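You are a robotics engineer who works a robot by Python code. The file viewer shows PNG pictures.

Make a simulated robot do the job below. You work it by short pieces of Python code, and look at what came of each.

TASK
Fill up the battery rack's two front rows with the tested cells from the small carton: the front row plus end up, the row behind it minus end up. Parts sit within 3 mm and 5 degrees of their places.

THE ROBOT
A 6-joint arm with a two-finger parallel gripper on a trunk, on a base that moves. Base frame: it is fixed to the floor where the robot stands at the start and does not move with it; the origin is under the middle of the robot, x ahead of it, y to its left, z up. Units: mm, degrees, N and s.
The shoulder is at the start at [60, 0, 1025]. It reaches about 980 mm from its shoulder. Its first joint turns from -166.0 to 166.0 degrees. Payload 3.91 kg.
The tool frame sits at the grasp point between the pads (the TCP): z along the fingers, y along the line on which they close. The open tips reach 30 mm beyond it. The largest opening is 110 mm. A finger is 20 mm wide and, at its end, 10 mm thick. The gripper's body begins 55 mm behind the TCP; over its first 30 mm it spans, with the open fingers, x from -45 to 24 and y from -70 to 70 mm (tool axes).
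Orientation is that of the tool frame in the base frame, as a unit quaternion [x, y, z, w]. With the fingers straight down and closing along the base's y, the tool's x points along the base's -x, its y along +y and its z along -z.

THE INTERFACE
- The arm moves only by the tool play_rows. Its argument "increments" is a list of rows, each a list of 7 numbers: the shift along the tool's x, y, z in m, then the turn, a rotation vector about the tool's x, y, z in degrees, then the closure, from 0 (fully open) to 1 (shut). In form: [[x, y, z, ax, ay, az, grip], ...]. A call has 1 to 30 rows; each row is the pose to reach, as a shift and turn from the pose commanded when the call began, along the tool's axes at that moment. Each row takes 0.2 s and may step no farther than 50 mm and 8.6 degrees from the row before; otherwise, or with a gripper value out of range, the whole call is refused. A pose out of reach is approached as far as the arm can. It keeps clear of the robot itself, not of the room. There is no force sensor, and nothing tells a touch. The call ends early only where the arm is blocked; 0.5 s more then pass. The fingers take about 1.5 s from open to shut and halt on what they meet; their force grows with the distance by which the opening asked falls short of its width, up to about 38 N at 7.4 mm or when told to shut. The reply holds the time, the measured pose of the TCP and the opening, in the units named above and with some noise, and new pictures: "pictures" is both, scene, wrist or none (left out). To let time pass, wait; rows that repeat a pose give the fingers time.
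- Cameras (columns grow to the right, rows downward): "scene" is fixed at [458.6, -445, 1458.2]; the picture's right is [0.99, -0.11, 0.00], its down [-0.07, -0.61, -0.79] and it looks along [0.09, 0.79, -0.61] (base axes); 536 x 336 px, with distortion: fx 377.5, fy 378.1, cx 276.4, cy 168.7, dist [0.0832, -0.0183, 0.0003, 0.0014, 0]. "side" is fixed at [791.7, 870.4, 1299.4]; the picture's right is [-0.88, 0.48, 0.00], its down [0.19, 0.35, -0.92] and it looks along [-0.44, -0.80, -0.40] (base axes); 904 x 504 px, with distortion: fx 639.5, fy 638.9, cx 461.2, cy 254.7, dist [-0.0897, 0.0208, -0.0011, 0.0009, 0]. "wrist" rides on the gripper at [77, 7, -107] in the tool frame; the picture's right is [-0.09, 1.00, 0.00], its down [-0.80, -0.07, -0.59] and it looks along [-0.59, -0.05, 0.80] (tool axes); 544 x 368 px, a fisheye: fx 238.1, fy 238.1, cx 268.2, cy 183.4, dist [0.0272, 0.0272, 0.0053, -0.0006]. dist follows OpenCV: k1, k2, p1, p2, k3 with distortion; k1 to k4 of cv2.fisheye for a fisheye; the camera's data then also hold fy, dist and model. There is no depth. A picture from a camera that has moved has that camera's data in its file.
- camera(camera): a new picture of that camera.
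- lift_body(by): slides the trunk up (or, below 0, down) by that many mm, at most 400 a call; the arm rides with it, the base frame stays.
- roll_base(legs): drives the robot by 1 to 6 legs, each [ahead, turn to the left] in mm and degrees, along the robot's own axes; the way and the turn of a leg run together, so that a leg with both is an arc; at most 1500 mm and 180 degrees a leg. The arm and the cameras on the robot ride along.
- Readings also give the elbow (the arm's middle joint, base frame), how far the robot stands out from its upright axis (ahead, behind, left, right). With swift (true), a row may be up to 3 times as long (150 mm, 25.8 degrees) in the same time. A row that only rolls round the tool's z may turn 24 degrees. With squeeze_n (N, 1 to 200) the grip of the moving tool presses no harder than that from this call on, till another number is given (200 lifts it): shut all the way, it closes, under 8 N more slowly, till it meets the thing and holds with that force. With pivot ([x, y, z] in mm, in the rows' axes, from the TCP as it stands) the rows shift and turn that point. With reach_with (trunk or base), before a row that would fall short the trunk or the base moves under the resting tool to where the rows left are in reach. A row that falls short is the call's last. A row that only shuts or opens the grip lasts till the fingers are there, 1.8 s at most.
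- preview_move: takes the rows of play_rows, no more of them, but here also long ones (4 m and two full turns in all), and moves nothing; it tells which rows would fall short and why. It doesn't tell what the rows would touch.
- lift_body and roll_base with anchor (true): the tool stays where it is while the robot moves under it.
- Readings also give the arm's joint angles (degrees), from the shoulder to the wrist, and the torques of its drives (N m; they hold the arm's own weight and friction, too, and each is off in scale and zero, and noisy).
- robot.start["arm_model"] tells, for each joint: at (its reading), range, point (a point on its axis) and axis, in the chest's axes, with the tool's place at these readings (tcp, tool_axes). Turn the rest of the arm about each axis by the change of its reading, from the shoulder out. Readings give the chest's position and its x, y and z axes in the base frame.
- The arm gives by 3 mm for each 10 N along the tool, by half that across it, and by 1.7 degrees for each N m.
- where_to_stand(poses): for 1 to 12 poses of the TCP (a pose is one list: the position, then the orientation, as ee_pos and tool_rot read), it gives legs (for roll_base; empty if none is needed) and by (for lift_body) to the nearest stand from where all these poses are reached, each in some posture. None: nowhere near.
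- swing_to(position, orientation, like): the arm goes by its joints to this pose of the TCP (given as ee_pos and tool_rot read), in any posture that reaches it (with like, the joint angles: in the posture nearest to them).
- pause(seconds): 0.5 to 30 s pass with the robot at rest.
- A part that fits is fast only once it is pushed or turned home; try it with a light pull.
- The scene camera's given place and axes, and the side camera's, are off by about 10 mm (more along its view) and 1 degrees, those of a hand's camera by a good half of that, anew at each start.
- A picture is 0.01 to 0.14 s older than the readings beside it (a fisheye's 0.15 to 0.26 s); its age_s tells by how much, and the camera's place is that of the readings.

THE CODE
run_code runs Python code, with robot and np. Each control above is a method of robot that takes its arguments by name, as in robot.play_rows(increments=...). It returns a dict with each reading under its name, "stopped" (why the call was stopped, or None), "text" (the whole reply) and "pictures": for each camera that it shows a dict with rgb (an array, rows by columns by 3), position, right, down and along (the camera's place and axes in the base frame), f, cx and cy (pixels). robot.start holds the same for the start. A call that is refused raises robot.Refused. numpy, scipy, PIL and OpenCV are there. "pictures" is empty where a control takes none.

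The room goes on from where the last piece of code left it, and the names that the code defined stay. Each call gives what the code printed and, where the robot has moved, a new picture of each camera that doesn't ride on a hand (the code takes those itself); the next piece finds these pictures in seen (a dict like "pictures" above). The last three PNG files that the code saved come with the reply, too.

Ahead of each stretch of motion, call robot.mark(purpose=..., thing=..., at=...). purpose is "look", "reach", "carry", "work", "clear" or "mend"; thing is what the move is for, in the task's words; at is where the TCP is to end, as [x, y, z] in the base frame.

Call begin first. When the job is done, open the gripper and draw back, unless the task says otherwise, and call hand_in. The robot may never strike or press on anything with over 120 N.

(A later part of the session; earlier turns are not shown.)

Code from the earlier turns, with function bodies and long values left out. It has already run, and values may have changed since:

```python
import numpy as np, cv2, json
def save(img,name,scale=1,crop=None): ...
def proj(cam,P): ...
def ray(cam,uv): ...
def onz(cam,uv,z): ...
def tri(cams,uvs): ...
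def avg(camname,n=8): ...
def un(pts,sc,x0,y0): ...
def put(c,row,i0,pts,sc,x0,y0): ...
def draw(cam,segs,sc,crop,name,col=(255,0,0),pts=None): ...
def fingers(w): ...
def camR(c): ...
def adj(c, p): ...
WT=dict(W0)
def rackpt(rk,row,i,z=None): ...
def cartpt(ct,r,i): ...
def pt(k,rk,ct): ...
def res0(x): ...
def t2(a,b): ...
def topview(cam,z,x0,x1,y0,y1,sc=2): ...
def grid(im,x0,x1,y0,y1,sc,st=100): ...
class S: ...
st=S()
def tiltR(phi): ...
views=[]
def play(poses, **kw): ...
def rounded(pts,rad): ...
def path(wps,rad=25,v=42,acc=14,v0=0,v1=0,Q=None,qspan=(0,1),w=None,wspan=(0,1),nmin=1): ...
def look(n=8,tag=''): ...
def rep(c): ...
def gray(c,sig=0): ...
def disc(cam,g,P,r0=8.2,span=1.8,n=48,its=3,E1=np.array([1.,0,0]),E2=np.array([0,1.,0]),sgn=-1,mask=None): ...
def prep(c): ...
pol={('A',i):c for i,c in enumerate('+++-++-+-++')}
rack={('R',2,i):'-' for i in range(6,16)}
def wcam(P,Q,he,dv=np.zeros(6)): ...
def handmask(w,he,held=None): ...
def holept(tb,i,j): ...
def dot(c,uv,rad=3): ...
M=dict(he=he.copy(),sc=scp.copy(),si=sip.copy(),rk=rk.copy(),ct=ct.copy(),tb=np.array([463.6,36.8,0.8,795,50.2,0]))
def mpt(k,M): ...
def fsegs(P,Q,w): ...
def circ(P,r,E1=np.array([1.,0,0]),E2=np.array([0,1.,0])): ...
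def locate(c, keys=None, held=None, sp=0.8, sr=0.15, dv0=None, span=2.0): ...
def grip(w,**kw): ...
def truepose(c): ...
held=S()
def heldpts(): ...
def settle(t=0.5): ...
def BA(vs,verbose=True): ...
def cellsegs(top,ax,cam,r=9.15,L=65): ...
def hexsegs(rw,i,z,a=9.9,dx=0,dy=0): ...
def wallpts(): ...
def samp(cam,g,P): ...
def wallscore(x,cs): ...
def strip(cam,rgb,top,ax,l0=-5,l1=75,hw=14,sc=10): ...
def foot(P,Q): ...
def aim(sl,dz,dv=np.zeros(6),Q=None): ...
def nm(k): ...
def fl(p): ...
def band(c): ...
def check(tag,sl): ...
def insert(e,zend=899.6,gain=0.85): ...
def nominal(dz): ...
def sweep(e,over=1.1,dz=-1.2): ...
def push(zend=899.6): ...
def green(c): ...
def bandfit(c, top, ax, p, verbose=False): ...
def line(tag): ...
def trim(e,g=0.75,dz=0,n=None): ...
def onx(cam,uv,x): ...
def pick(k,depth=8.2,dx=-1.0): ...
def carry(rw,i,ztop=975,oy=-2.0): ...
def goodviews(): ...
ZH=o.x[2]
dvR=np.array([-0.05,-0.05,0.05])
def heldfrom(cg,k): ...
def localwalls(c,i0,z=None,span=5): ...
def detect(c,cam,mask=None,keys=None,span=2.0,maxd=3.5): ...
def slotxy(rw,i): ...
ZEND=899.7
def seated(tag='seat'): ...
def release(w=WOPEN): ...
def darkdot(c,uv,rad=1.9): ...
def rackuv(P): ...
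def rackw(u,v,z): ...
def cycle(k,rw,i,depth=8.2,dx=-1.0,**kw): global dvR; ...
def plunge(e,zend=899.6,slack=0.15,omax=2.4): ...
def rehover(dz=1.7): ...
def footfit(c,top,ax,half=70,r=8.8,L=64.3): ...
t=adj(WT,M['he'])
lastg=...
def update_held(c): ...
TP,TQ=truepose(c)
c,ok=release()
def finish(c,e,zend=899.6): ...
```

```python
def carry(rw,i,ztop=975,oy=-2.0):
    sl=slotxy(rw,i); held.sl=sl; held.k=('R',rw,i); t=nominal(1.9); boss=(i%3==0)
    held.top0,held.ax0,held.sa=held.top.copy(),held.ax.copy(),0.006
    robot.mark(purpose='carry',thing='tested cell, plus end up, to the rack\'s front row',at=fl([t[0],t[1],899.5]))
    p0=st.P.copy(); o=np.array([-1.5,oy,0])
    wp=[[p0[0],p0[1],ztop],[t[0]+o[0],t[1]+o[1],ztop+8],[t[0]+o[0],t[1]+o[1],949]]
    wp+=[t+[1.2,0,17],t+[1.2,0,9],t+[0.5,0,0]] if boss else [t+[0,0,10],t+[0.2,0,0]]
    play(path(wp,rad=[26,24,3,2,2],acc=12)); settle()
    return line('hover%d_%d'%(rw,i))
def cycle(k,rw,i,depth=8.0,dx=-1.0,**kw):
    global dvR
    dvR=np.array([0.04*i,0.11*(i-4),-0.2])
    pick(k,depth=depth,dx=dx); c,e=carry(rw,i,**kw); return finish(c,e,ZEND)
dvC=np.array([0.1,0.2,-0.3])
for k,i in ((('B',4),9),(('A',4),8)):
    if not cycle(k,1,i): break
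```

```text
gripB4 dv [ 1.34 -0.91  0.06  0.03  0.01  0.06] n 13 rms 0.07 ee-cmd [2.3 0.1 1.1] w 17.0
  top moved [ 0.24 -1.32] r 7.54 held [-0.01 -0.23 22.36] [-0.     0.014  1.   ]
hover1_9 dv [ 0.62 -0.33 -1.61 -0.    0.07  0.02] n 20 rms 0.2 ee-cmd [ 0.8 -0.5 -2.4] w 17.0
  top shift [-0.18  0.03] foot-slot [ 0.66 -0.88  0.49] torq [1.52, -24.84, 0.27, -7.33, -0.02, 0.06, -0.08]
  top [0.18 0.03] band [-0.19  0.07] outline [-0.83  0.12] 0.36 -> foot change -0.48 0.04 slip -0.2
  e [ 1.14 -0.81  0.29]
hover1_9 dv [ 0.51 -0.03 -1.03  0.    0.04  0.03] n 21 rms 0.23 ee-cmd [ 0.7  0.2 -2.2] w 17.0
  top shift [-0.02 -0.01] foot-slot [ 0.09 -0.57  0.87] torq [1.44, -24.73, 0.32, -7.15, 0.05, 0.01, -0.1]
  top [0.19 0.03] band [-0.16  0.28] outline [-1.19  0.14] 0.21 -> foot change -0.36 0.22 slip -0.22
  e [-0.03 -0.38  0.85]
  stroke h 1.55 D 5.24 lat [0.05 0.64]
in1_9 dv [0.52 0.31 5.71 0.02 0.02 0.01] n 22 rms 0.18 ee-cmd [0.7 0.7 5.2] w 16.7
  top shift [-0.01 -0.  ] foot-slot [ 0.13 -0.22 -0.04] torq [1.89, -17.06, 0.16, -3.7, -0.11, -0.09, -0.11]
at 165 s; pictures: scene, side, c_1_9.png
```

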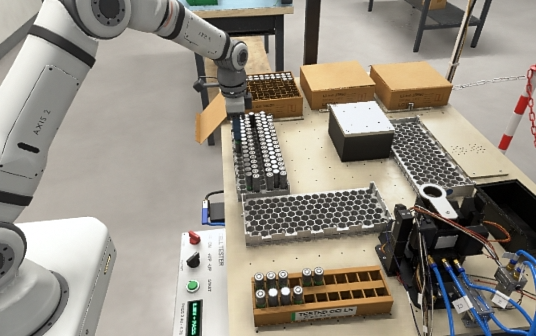

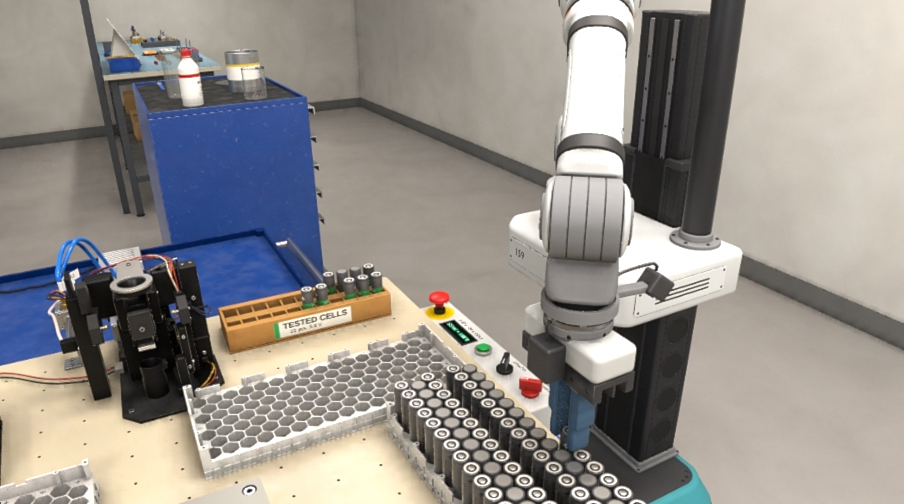

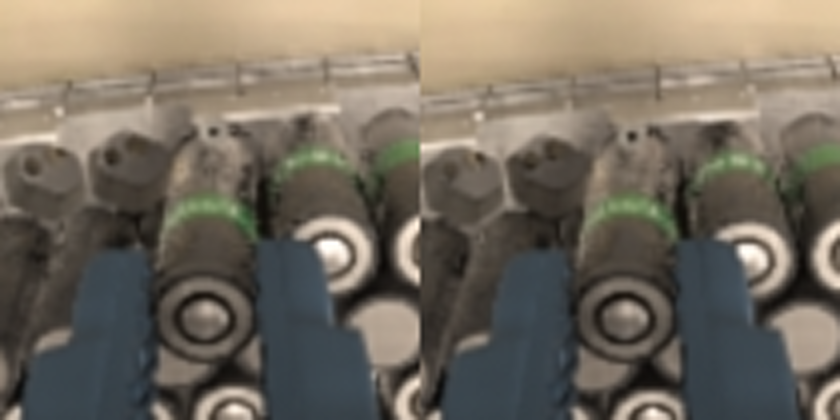

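```python
ims=[]
for v in views[-3:]:
    TP,TQ=truepose(v); top=TP+TQ.apply(held.top); ax=TQ.apply([0,0,1.])
    im,n=strip(v['cam'],v['rgb'],top,ax,l1=100,hw=16)
    for t_ in (-9,0,9): cv2.line(im,(160+t_*10,0),(160+t_*10,1100),(255,0,0),1)
    ims.append(im)
save(np.hstack(ims),'a.png'); print(held.top,held.ax)
v=views[-2]; TP,TQ=truepose(v); draw(v['cam'],cellsegs(TP+TQ.apply(held.top),TQ.apply(held.ax),v['cam'],8.9,64.3)[1:]+[hexsegs(1,i,ZH,9.3) for i in range(7,10)],12,(215,100,320,190),'b.png');
save(v['rgb'],'c.png',12,(215,100,320,190))
```

```text
[ 0.023 -0.192 22.578] [-0.006  0.017  1.   ]
at 165 s; pictures: a.png, b.png, c.png
```

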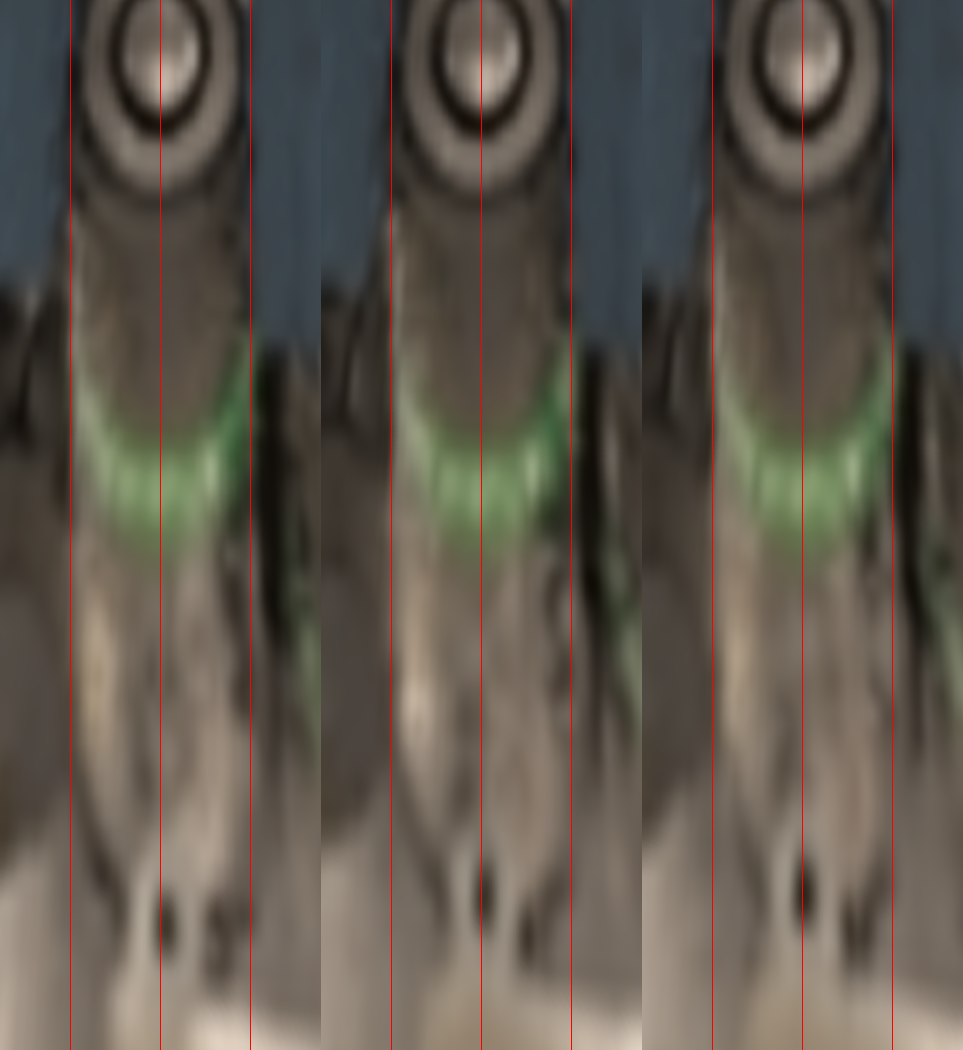

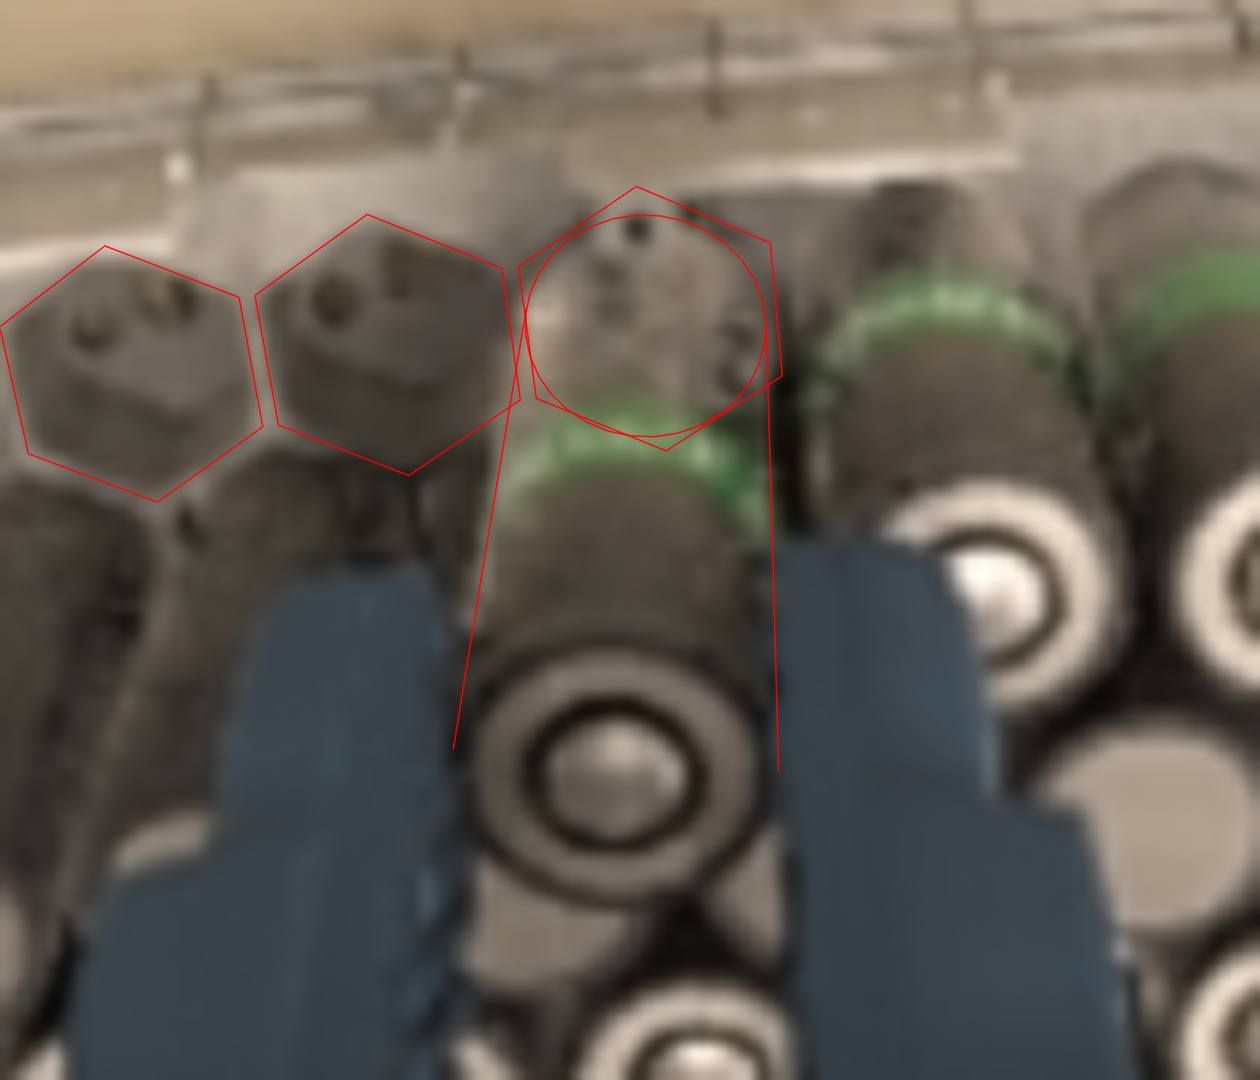

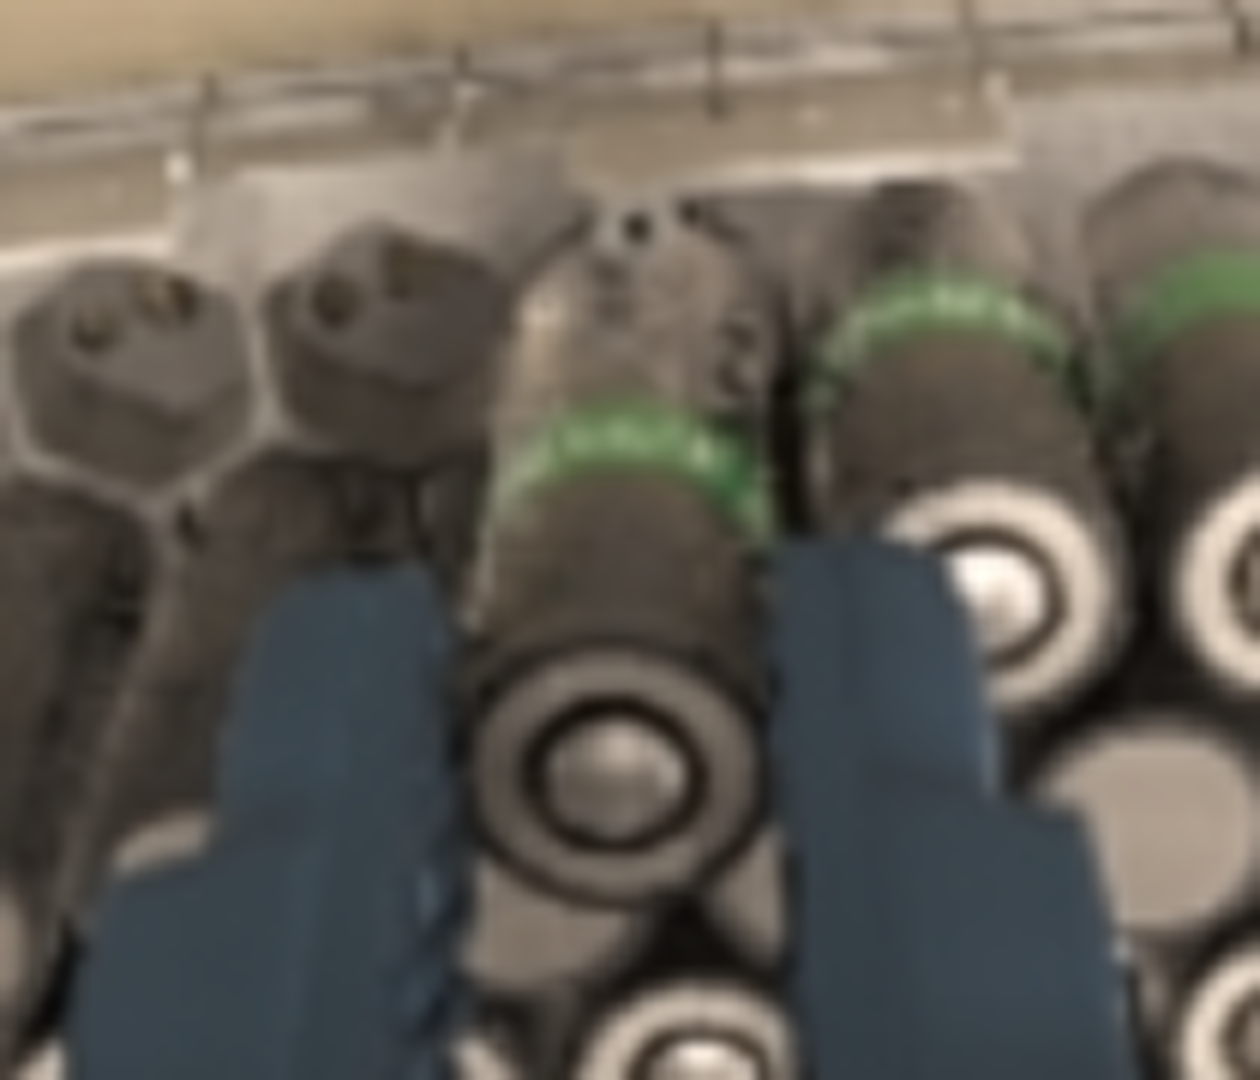

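```python
def sidefit(c,top,ax):
    t=adj(WT,M['he']); g=prep(c); v=top+ax*45-t['position']; n=np.cross(v,ax); n/=np.linalg.norm(n); n*=np.sign(n[1])
    ls=np.linspace(32,64,17); res=[]
    ds=np.arange(-1.8,1.81,0.05)
    for sg in(-1,1):
        sc=[]
        for d in ds:
            C=top+np.outer(ls,ax)+np.outer(sg*9.1+d*ls/48,n)
            a=samp(t,g,C-sg*0.5*n);b=samp(t,g,C+sg*0.5*n); sc.append(np.mean(np.tanh(2*np.log(np.maximum(a,5)/np.maximum(b,5)))))
        k=int(np.argmax(sc)); res.append((ds[k],sc[k]))
    return np.array(res)
for v in views:
    if v['tag'][:4]=='grip': lastg=v
    if (v['tag'][:5]=='hover' or v['tag'][:3] in('rim','up2')) and 'cam' in v:
        k=(lastg['tag'][4],int(lastg['tag'][5:])); Pc=mpt(k,M); p=pol[k]
        d=disc(lastg['cam'],prep(lastg),Pc,r0=7.3 if p=='-' else 7.6); TP,TQ=truepose(lastg); top=TQ.inv().apply(d[0]-TP); ax=TQ.inv().apply([0,0,-1.])
        d2=disc(t,prep(v),top,r0=7.3 if p=='-' else 7.6); r_=sidefit(v,d2[0],ax); F,sc=footfit(v,d2[0],ax); o,l,_=bandfit(v,d2[0],ax,p)
        print(v['tag'],k,'moved %.2f'%(d[0]-Pc)[1],'L',r_[0].round(2),'R',r_[1].round(2),'foot by sides %.2f'%(r_[:,0].mean()*65/48),'outline %.2f (%.2f)'%((F-d2[0]-64.3*ax)[1],sc),'band %.2f'%(o[1]*65/l))
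```

```text
hoverR2_5 ('A', 3) moved 0.62 L [-0.9   0.55] R [0.  0.5] foot by sides -0.61 outline -0.46 (0.37) band -0.08
rimR2_5 ('A', 3) moved 0.62 L [-0.85  0.5 ] R [0.9  0.16] foot by sides 0.03 outline -1.14 (0.48) band -0.28
hover2_4 ('B', 5) moved -0.52 L [-0.45  0.51] R [0.8  0.54] foot by sides 0.24 outline 0.19 (0.36) band 0.44
rim2_4 ('B', 5) moved -0.52 L [-0.3   0.57] R [0.55 0.41] foot by sides 0.17 outline 0.02 (0.28) band 0.62
hover2_3 ('A', 6) moved -0.79 L [0.  0.5] R [0.75 0.56] foot by sides 0.51 outline 0.37 (0.32) band 0.41
up2_3 ('A', 6) moved -0.79 L [-0.1  0.6] R [0.65 0.32] foot by sides 0.37 outline 0.15 (0.42) band 0.56
up2_3b ('A', 6) moved -0.79 L [-0.6   0.57] R [0.3  0.37] foot by sides -0.20 outline -0.23 (0.28) band 0.26
hover2_2 ('B', 7) moved 0.86 L [-0.6   0.53] R [1.5 0.5] foot by sides 0.61 outline -0.46 (0.12) band 0.39
hover2_1 ('A', 8) moved -0.61 L [-0.45  0.52] R [0.55 0.68] foot by sides 0.07 outline -0.08 (0.47) band 0.07
hover2_0 ('B', 10) moved -0.81 L [-0.05  0.42] R [0.7  0.57] foot by sides 0.44 outline 0.58 (0.30) band 0.77
hover1_15 ('A', 10) moved -0.05 L [-0.4   0.65] R [0.4 0.7] foot by sides 0.00 outline -0.28 (0.44) band 0.30
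hover1_14 ('A', 9) moved -0.91 L [0.05 0.5 ] R [0.8  0.59] foot by sides 0.58 outline 0.34 (0.62) band 0.81
hover1_13 ('B', 9) moved 0.27 L [-0.45  0.61] R [0.9 0.6] foot by sides 0.30 outline -1.71 (0.34) band -0.62
hover1_12 ('B', 8) moved -0.10 L [-1.35  0.63] R [-0.5   0.67] foot by sides -1.25 outline -0.63 (0.34) band -0.96
hover1_11 ('A', 7) moved -0.45 L [-0.35  0.69] R [0.6  0.82] foot by sides 0.17 outline 0.33 (0.54) band -0.05
hover1_10 ('B', 6) moved 1.08 L [-1.1   0.57] R [-0.1   0.79] foot by sides -0.81 outline -0.61 (0.65) band -0.17
hover1_10 ('B', 6) moved 1.08 L [-1.05  0.61] R [0.05 0.84] foot by sides -0.68 outline -0.34 (0.44) band 0.04
hover1_10 ('B', 6) moved 1.08 L [-1.    0.61] R [-0.05  0.77] foot by sides -0.71 outline -0.31 (0.62) band -0.22
hover1_9 ('B', 4) moved -1.32 L [0.35 0.64] R [1.15 0.85] foot by sides 1.02 outline 0.96 (0.36) band 0.84
hover1_9 ('B', 4) moved -1.32 L [0.25 0.61] R [1.2  0.87] foot by sides 0.98 outline 0.92 (0.22) band 1.55
at 165 s; pictures: none, as the robot has not moved
```

```python
BOSS=[3.1,61.4,119.7,178.1,236.4,288.8]
def outline(c,top,ax,r=8.8,L=64.3):
    t=adj(WT,M['he']); g=prep(c); F=top+ax*L
    e1=np.cross([0,1,0],ax);e1/=np.linalg.norm(e1);e2=np.cross(ax,e1)
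    v=t['position']-F; a0=np.arctan2(v@e2,v@e1); th=a0+np.radians(np.linspace(-62,62,41)); D=np.outer(np.cos(th),e1)+np.outer(np.sin(th),e2)
    ub=proj(c['cam'],[rackw(-12.05,b,829.5) for b in BOSS]); uv=proj(t,F+r*D)
    keep=np.min(np.linalg.norm(uv[:,None]-ub[None],axis=2),axis=1)>4.8; D=D[keep]
    ds=np.arange(-2,2.01,0.04); sc=[]
    for d in ds:
        C=F+d*e1; a=samp(t,g,C+(r-0.6)*D); b=samp(t,g,C+(r+0.6)*D); sc.append(np.mean(np.tanh(1.5*np.log(np.maximum(a,5)/np.maximum(b,5)))))
    k=int(np.argmax(sc)); return ds[k],sc[k]
def update_held(c,verbose=True):
    t=adj(WT,M['he']); top0,ax0=held.top0,held.ax0; p=held.pol
    d=disc(t,prep(c),top0,r0=7.3 if p=='-' else 7.5); ts=(d[0]-top0)[:2]; top1=top0+[0,ts[1],0]
    sd=sidefit(c,top1,ax0); sy=0.1 if sd[:,1].min()>0.45 and abs(sd[1,0]-sd[0,0]-0.9)<0.3 else 0.45
    o,l,sc=bandfit(c,top1,ax0,p); o=o+([0.12,-0.1] if p=='-' else [0.19,-0.03])
    Ay=np.array([l/.2,48/sy,65/.35]); by=np.array([o[1]/.2,sd[:,0].mean()/sy,0]); ay=Ay@by/(Ay@Ay)
    fo,fs=outline(c,top1,ax0+[0,ay,0]); fo-=0.12
    cp=t['position']; kk=lambda L,dx=0:(cp[0]-top0[0]-dx)/(top0[2]+L-cp[2])
    sf=0.13 if fs>0.45 else 0.2 if fs>0.3 else 0.4 if fs>0.2 else 9
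    A=np.array([[-7/.07,-kk(0)/.07],[(l-7)/.17,-kk(l,8)/.17],[57/sf,-kk(64,8)/sf],[1/held.sa,0],[0,1/.3]])
    al,s_=np.linalg.lstsq(A,np.array([ts[0]/.07,o[0]/.17,fo/sf,0,0]),rcond=None)[0]
    held.top=top1+[-7*al,0,-s_]; a=ax0+[al,ay,0]; held.ax=a/np.linalg.norm(a)
    if verbose: print('  top',ts.round(2),'band',o.round(2),'sides',sd.ravel().round(2),'outline %.2f (%.2f)'%(fo,fs),'-> foot change',(58*al).round(2),(65*ay).round(2),'slip',s_.round(2))
held.sa=0.012
for v in views[-3:-1]: update_held(v); print(foot(*truepose(v))-held.sl)
print('at jam',foot(*truepose(views[-1]))-held.sl)
robot.mark(purpose='mend',thing='tested cell resting on the rim of its hole',at=fl(nominal(2.3)))
play([(nominal(2.3)+[0.4,0,0],st.R,st.w)]); settle(); c,e=line('hover1_9')
TP,TQ=truepose(c); draw(c['cam'],cellsegs(TP+TQ.apply(held.top),TQ.apply(held.ax),c['cam'],8.9,64.3)[1:]+[hexsegs(1,i,ZH,9.3) for i in range(7,10)],12,(215,100,320,190),'a.png');
```

```text
top [0.18 0.03] band [-0.19  0.04] sides [-0.3   0.64  0.5   0.86] outline -0.56 (0.44) -> foot change -0.62 0.12 slip -0.15
[ 1.277 -0.735  0.345]
  top [0.19 0.03] band [-0.16  0.25] sides [-0.45  0.61  0.5   0.87] outline -0.76 (0.32) -> foot change -0.76 0.07 slip -0.13
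[ 0.367 -0.542  0.944]
at jam [ 0.531 -0.381  0.051]
hover1_9 dv [ 0.61 -0.54 -1.34  0.02  0.05  0.05] n 23 rms 0.22 ee-cmd [ 1.7 -0.7 -1.5] w 16.7
  top shift [0.15 0.04] foot-slot [ 0.57 -1.05  1.16] torq [1.28, -25.03, 0.33, -7.11, 0.04, 0.01, -0.1]
  top [0.02 0.08] band [-0.19 -0.27] sides [-1.25  0.63 -0.65  0.72] outline -0.60 (0.27) -> foot change -0.46 -1.09 slip 0.06
  e [ 0.27 -2.16  1.34]
at 166 s; pictures: scene, side, a.png
```

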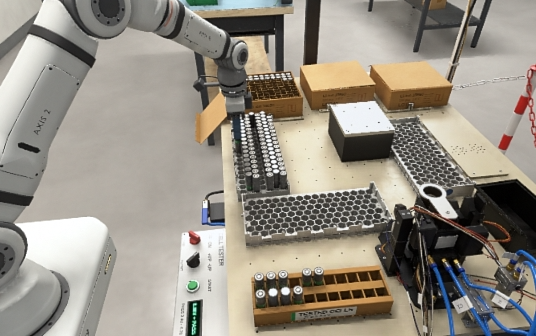

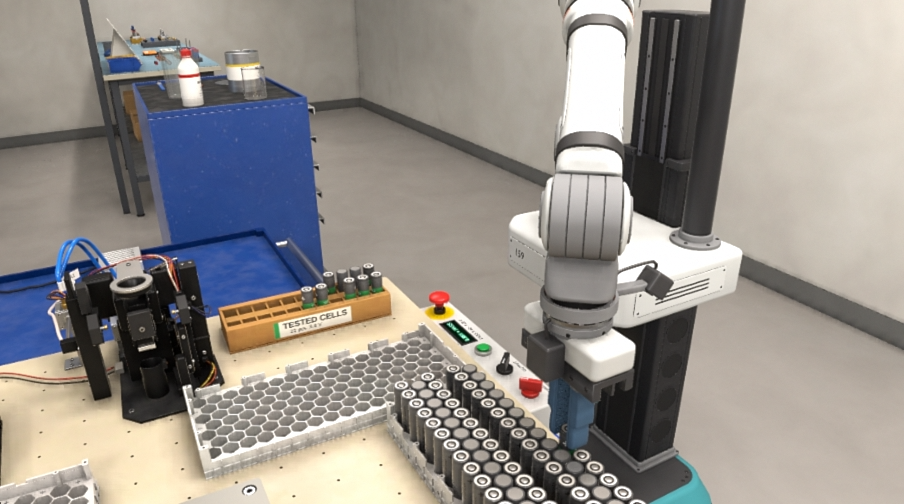

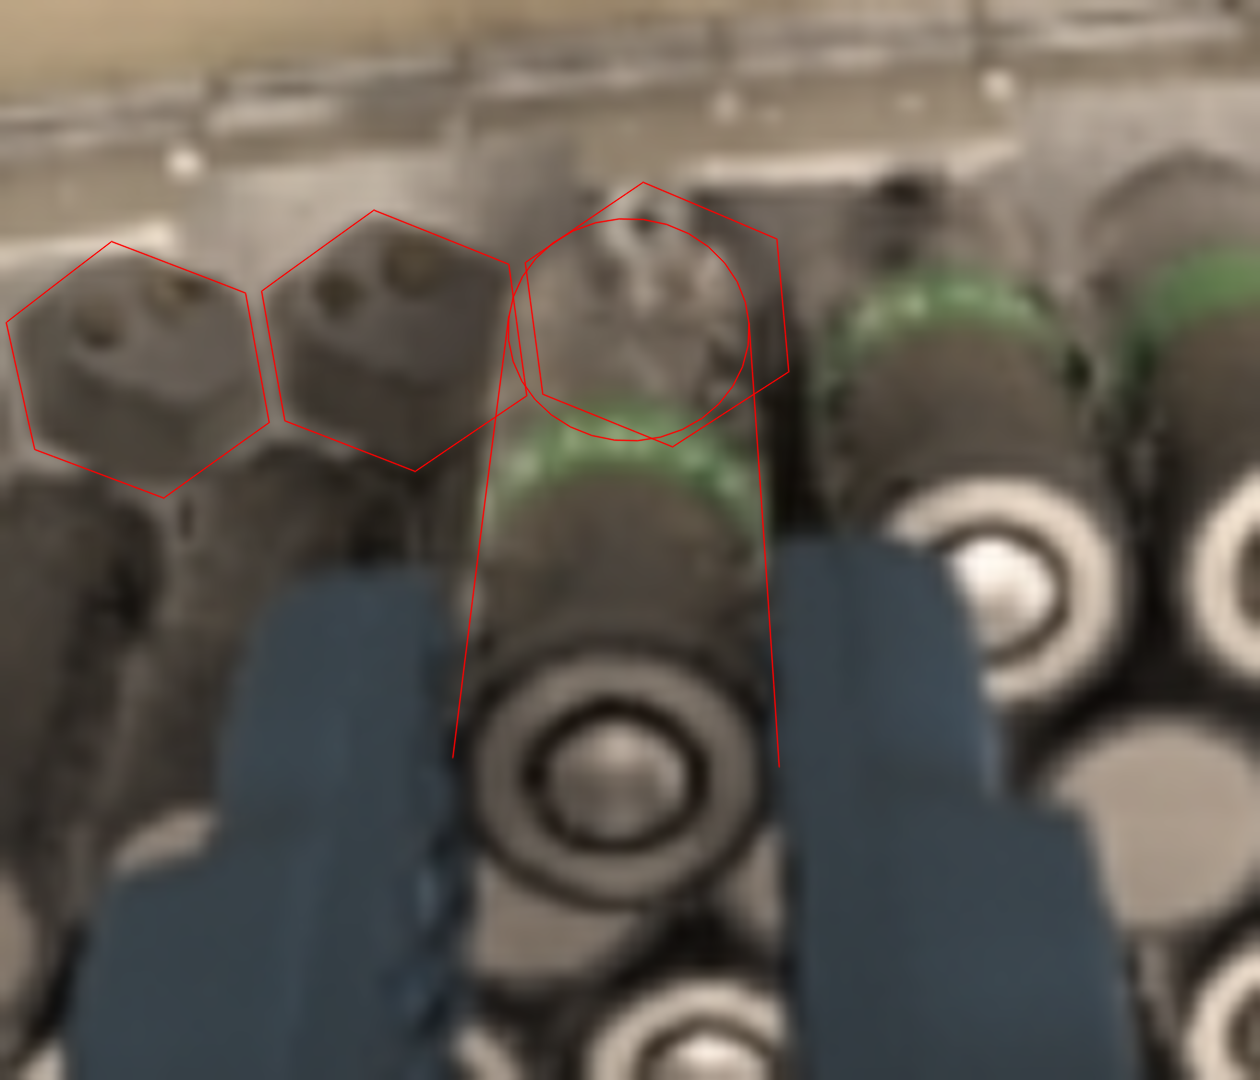

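```python
print('walls',localwalls(c,9))
def learn(c,g=0.4):
    global dvR
    dvR=dvR+g*(c['dv'][:3]-dvR)
def rehover(dz=1.7):
    play([(nominal(dz)+[0.3,0,0],st.R,st.w)]); settle(); return line('hover%d_%d'%held.k[1:])
def finish(c,e,zend=899.6):
    ims=[c['rgb'][85:190,215:320]]; ok=False; learn(c)
    for n in range(2):
        if e[2]>-0.3 and np.hypot(e[0],e[1])-0.15<0.85*(e[2]+0.5): break
        c,e=rehover(); learn(c)
    j2=st.r['joint torques'][1]
    c,e=plunge(e,zend); ims.append(c['rgb'][85:190,215:320]); load=st.r['joint torques'][1]-j2
    if (e[2]<-2.4 or (e[2]<-1.5 and load<2.2)) and held.shift is not None and abs(held.shift[0])<0.5:
        c,ok=release(); ims.append(c['rgb'][85:190,215:320])
    save(np.hstack(ims),'c_%d_%d.png'%held.k[1:],4); held.e=e
    return ok
def plunge(e,zend=899.6,slack=0.12,omax=2.4):
    h=max(e[2]+(0.15 if held.pol=='-' else 0.5),0.4); r_=np.hypot(e[0],e[1]); u=np.array(e[:2])/max(r_,1e-6); c_=max(r_-slack,0)
    z0=nominal(0)[2]-(h-e[2]); Dmax=z0-zend
    D=float(np.clip((omax+slack)*h/max(c_,1e-3),1.8,Dmax))
    lat=np.array(e[:2])-u*c_*(h+D)/h
    a=nominal(0)+np.r_[lat,0]; a[2]=z0-D; b=nominal(0); b[2]=zend
    print('  stroke h %.2f D %.2f lat'%(h,D),lat.round(2))
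    play([(a,st.R,st.w),(b,st.R,st.w)])
    return check('in%d_%d'%held.k[1:],held.sl)
held.top0,held.ax0=held.top.copy(),held.ax.copy(); held.sa=0.005
dvR=np.array([0.5,0.0,-0.8])
robot.mark(purpose='carry',thing='tested cell, plus end up, into its hole in the front row',at=fl([st.P[0],st.P[1]+2,ZEND]))
print(finish(c,e,ZEND+0.3))
```

```text
walls 1.1102230246251565e-15
hover1_9 dv [ 0.37  0.55 -0.87 -0.03  0.04  0.03] n 23 rms 0.19 ee-cmd [ 1.3  0.4 -1.8] w 16.7
  top shift [-0.  0.] foot-slot [0.06 0.72 1.85] torq [1.38, -24.99, 0.34, -7.08, 0.06, 0.02, -0.11]
  top [0. 0.] band [-0.   -0.21] sides [-1.05  0.64 -0.05  0.42] outline -0.08 (0.43) -> foot change -0.05 -0.27 slip 0.01
  e [0.11 0.45 1.85]
  stroke h 2.35 D 5.63 lat [-0.17 -0.67]
Traceback (most recent call last):
  File "code30", line 4, in check
    cam=locate(c,held=heldpts(),dv0=[-0.4,-0.5,z0 if abs(z0)>1.5 else 0,0,0,0],sp=2); TP,TQ=truepose(c); top=TP+TQ.apply(held.top)
  File "code14", line 12, in locate
    r=least_squares(f,dv); dv=r.x
  File "code14", line 10, in f
    e=((proj(wcam(c['cmdP'],c['cmdR'],M['he'],d),PP)-uv)/sg).ravel(); e=np.sign(e)*np.sqrt(8*(np.sqrt(1+e*e/4)-1))
        ~~~~^^^^^^^^^^^^^^^^^^^^^^^^^^^^^^^^^^^^^^^^
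  File "code2", line 4, in proj
    P=np.atleast_2d(np.array(P,float))-cam['position']
      ~~~~~~~~~~~~~~~~~~~~~~~~~~~~~~~~^~~~~~~~~~~~~~~~
ValueError: operands could not be broadcast together with shapes (1,0) (3,)
at 168 s; pictures: scene, side
```

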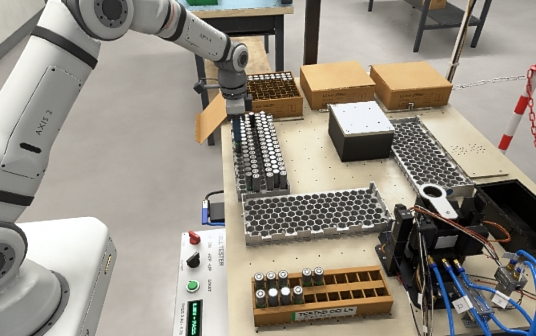

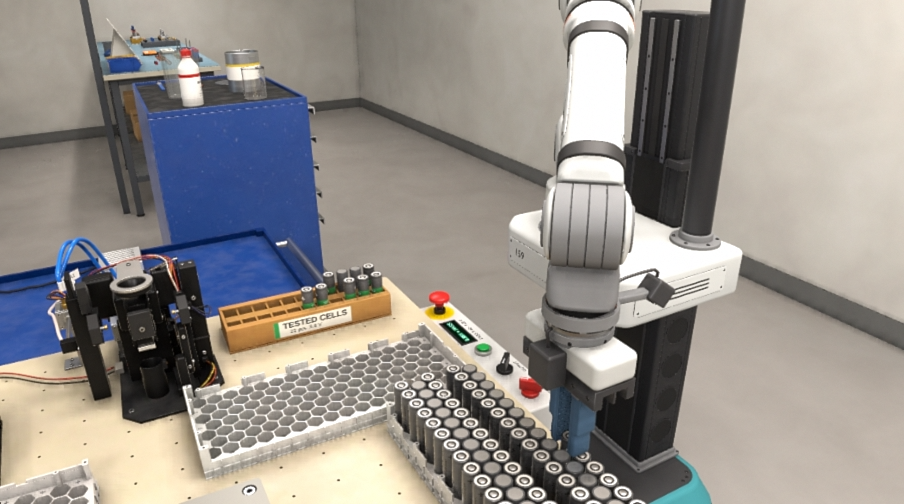

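```python
print(st.P,st.r['ee_pos'],st.r['joint torques'],st.r['gripper_width'])
def locate_z(c,hp):
    mask=handmask(max(c['w'],18),M['he'],hp); keys=[k for k in rack if rack[k]=='+']; best=None
    for z in (0,2,4,6):
        dv=np.r_[dvR[:2],z,0,0,0]; n=len(detect(c,wcam(c['cmdP'],c['cmdR'],M['he'],dv),mask,keys))
        if best is None or n>best[0]: best=(n,dv)
    return locate(c,held=hp,dv0=best[1],sp=2)
def check(tag,sl):
    c=look(tag=tag); cam=locate_z(c,heldpts()); TP,TQ=truepose(c); top=TP+TQ.apply(held.top)
    d=disc(c['cam'],prep(c),top,r0=7.4 if held.pol=='-' else 7.6); e=foot(TP,TQ)-sl; held.shift=None if d is None else (d[0]-top)[:2]
    print('  top shift',None if d is None else (d[0]-top)[:2].round(2),'foot-slot',e.round(2),'torq',st.r['joint torques']); return c,e
views.pop(); c,e=check('in1_9',held.sl); save(c['rgb'],'a.png',6,(215,85,320,190))
```

```text
[455.66  475.762 900.   ] [456.9, 477.0, 898.1] [1.26, -24.48, 0.41, -7.4, -0.03, -0.08, -0.08] 16.7
in1_9 dv [ 0.69  0.47  1.86 -0.03  0.07  0.02] n 19 rms 0.11 ee-cmd [ 1.2  1.2 -1.9] w 16.7
  top shift [-0.01  0.01] foot-slot [ 0.11  0.33 -3.31] torq [1.26, -24.48, 0.41, -7.4, -0.03, -0.08, -0.08]
at 168 s; pictures: a.png
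```

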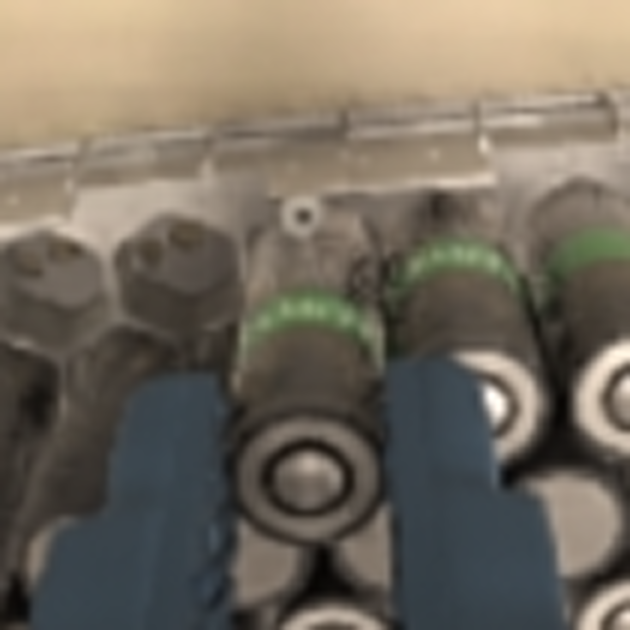

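```python
c,ok=release()
def cycle(k,rw,i,depth=8.0,dx=-1.0,**kw):
    global dvR
    dvR=np.array([0.05*i,0.08*(i-4),-0.3])
    pick(k,depth=depth,dx=dx); c,e=carry(rw,i,**kw); return finish(c,e,ZEND)
def carry(rw,i,ztop=975,oy=-2.0):
    sl=slotxy(rw,i); held.sl=sl; held.k=('R',rw,i); t=nominal(2.1); boss=(i%3==0)
    held.top0,held.ax0,held.sa=held.top.copy(),held.ax.copy(),0.008
    robot.mark(purpose='carry',thing='tested cell, plus end up, to the rack\'s front row',at=fl([t[0],t[1],899.5]))
    p0=st.P.copy(); o=np.array([-1.5,oy,0])
    wp=[[p0[0],p0[1],ztop],[t[0]+o[0],t[1]+o[1],ztop+8],[t[0]+o[0],t[1]+o[1],949]]
    wp+=[t+[1.1,0,17],t+[1.1,0,9],t+[0.4,0,0]] if boss else [t+[0,0,10],t+[0.2,0,0]]
    play(path(wp,rad=[26,24,3,2,2],acc=12)); settle()
    return line('hover%d_%d'%(rw,i))
dvC=np.array([0.2,0.05,-0.3])
if ok: print(cycle(('A',4),1,8))
```

```text
rel1_9 dv [ 0.91  0.57 -0.79 -0.02  0.08  0.06] n 20 rms 0.17 ee-cmd [ 1.3  1.3 -1.9] w 26.1
  seated ('R', 1, 9) (array([-0.1 ,  0.36]), np.float64(7.59), np.float64(0.13))
gripA4 dv [ 0.02  0.22 -1.18 -0.06  0.07  0.04] n 18 rms 0.08 ee-cmd [ 1.1  0.5 -2. ] w 16.9
  top moved [ 0.07 -0.09] r 7.54 held [-1.27 -0.24 21.12] [-0.001  0.002  1.   ]
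hover1_8 dv [ 1.53  1.37 -1.   -0.08  0.01  0.04] n 28 rms 0.19 ee-cmd [ 2.1  1.6 -0.6] w 16.9
  top shift [-0.01  0.03] foot-slot [1.31 0.93 1.4 ] torq [1.36, -24.54, 0.25, -7.03, 0.03, 0.03, -0.09]
  top [0.01 0.03] band [-0.12 -0.31] sides [-0.35  0.57  0.65  0.68] outline 0.20 (0.59) -> foot change 0.14 0.12 slip -0.02
  e [1.17 1.09 1.37]
  stroke h 1.87 D 3.20 lat [-1.76 -1.63]
in1_8 dv [ 0.19  0.73  0.91  0.1  -0.02  0.07] n 20 rms 0.24 ee-cmd [ 1.3  1.8 -1.1] w 16.9
  top shift [-0.05  0.02] foot-slot [-0.63  0.14 -3.41] torq [1.65, -22.81, 0.26, -6.77, 0.12, 0.1, -0.12]
rel1_8 dv [ 0.16  1.09 -0.33 -0.03 -0.04  0.05] n 23 rms 0.19 ee-cmd [ 1.4  1.7 -1.1] w 26.0
  seated ('R', 1, 8) (array([-0.32, -0.45]), np.float64(7.66), np.float64(0.13))
True
at 179 s; pictures: scene, side, c_1_8.png
```

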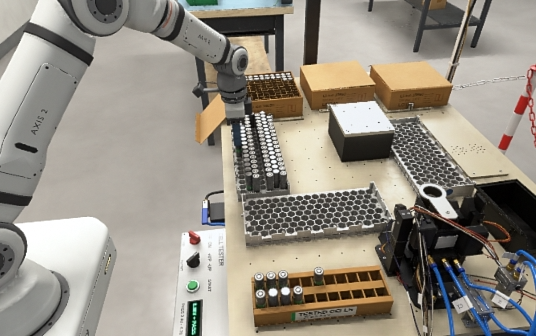

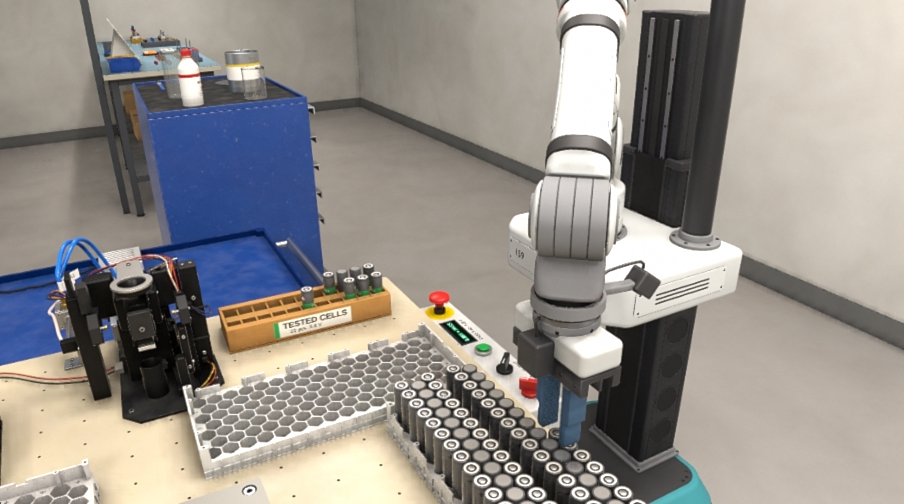

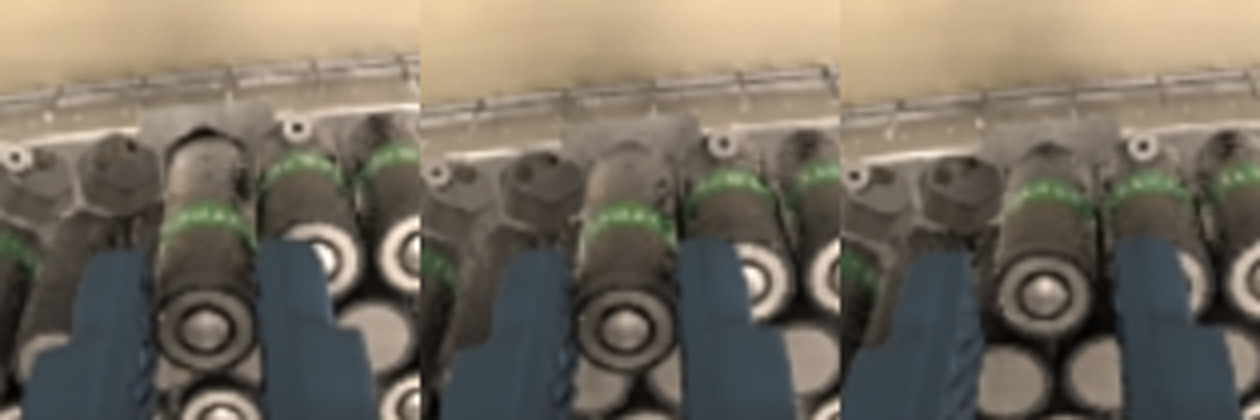

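```python
def cycle(k,rw,i,depth=8.0,dx=-1.0,**kw):
    global dvR
    dvR=np.array([0.07*i,0.12*(i-3),-0.45])
    pick(k,depth=depth,dx=dx); c,e=carry(rw,i,**kw); return finish(c,e,ZEND)
for k,i in ((('B',3),7),(('A',2),6)):
    if not cycle(k,1,i): break
```

```text
gripB3 dv [ 0.27  0.64 -0.07 -0.05  0.02  0.1 ] n 15 rms 0.12 ee-cmd [ 0.4  0.4 -0.3] w 16.7
  top moved [0.16 0.25] r 7.55 held [-1.1  -0.32 22.23] [-0.    -0.002  1.   ]
hover1_7 dv [ 1.01 -1.3  -0.34 -0.07 -0.02  0.04] n 27 rms 0.19 ee-cmd [ 0.9 -0.8 -1.1] w 17.0
  top shift [-0.02  0.09] foot-slot [ 0.75 -1.89  2.21] torq [1.39, -23.56, 0.3, -7.01, 0.05, 0.05, -0.11]
  top [0.02 0.09] band [-0.03  0.42] sides [-0.5   0.76  0.45  0.67] outline 0.28 (0.49) -> foot change 0.22 0.04 slip -0.05
  e [ 0.53 -1.76  2.15]
  stroke h 2.65 D 3.89 lat [-0.69  2.3 ]
in1_7 dv [ 0.22  0.67  0.68 -0.31  0.02  0.1 ] n 28 rms 0.15 ee-cmd [ 1.1 -0.1 -1. ] w 17.0
  top shift [-0.04  0.02] foot-slot [-0.5   0.42 -4.77] torq [1.47, -23.14, 0.36, -6.09, 0.01, 0.04, -0.08]
rel1_7 dv [ 0.34 -0.09 -0.46  0.03  0.    0.06] n 25 rms 0.12 ee-cmd [ 1.1 -0.  -1. ] w 26.0
  seated ('R', 1, 7) (array([-0.01,  0.29]), np.float64(7.66), np.float64(0.14))
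gripA2 dv [-0.62 -0.92 -0.67  0.06 -0.01  0.09] n 14 rms 0.11 ee-cmd [ 0.9 -0.8 -0.5] w 16.8
  top moved [-0.03 -1.14] r 7.55 held [-1.79 -0.2  21.63] [0.    0.011 1.   ]
hover1_6 dv [ 1.14  0.45 -0.2   0.08 -0.01  0.09] n 29 rms 0.08 ee-cmd [ 1.8  1.  -0.9] w 16.8
  top shift [ 0.03 -0.02] foot-slot [1.13 0.21 2.36] torq [1.41, -23.01, 0.21, -6.65, 0.03, 0.04, -0.09]
  top [-0.03 -0.02] band [-0.01  0.07] sides [-0.3   0.69  0.15  0.61] outline 0.28 (0.54) -> foot change 0.25 0.03 slip 0.01
  e [0.89 0.22 2.36]
  stroke h 2.86 D 4.65 lat [-1.13 -0.28]
in1_6 dv [ 0.66 -0.09  4.52  0.19 -0.06  0.07] n 28 rms 0.11 ee-cmd [0.1 0.9 3.2] w 17.3
  top shift [-0.02  0.01] foot-slot [ 0.03 -0.21 -0.27] torq [2.78, -16.03, 0.42, -3.76, -0.16, -0.27, -0.13]
at 199 s; pictures: scene, side, c_1_7.png, c_1_6.png
```

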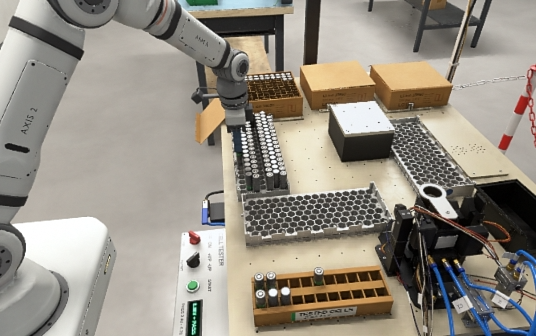

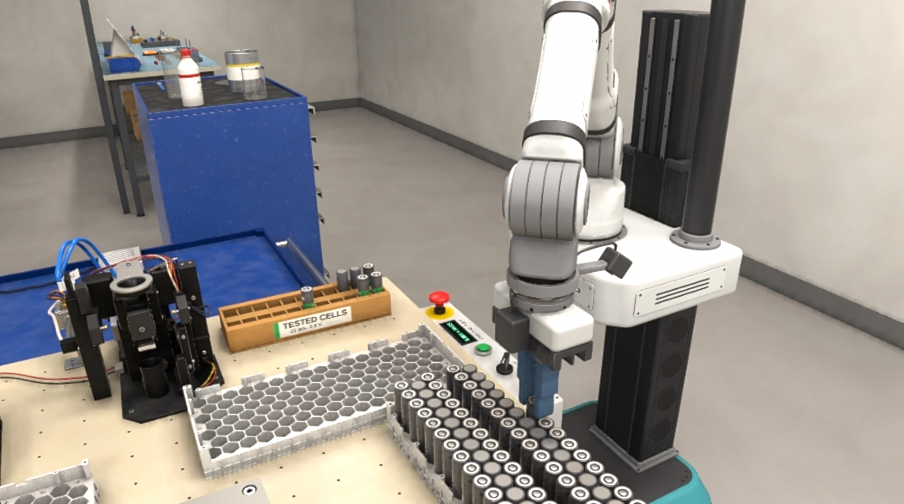

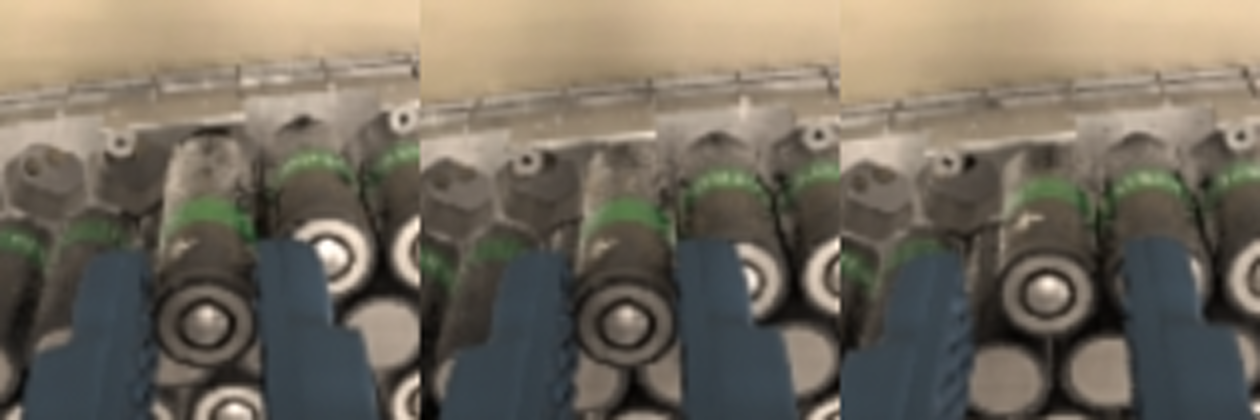

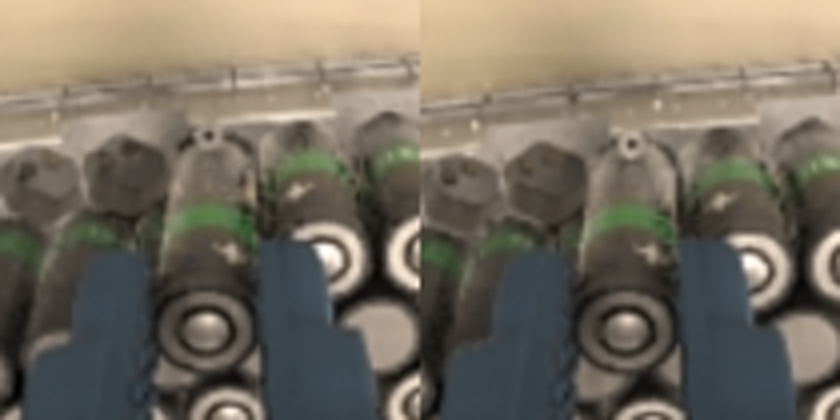

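```python
ims=[]
for v in views[-2:]:
    TP,TQ=truepose(v)
    a=draw(v['cam'],cellsegs(TP+TQ.apply(held.top),TQ.apply(held.ax),v['cam'],9.05,64.3)[1:]+[hexsegs(1,i,ZH,9.5,-0.12,-0.04) for i in range(3,7)],16,(205,105,295,150),None)
    b=draw(v['cam'],[],16,(205,105,295,150),None); ims.append(np.vstack([a,b]))
    print(localwalls(v,6),sidefit(v,held.top,held.ax).ravel())
save(ims[0],'a.png');save(ims[1],'b.png')
```

```text
0.050000000000001155 [-0.3    0.685  0.15   0.611]
0.050000000000001155 [-0.65   0.676  0.15   0.753]
at 199 s; pictures: a.png, b.png
```

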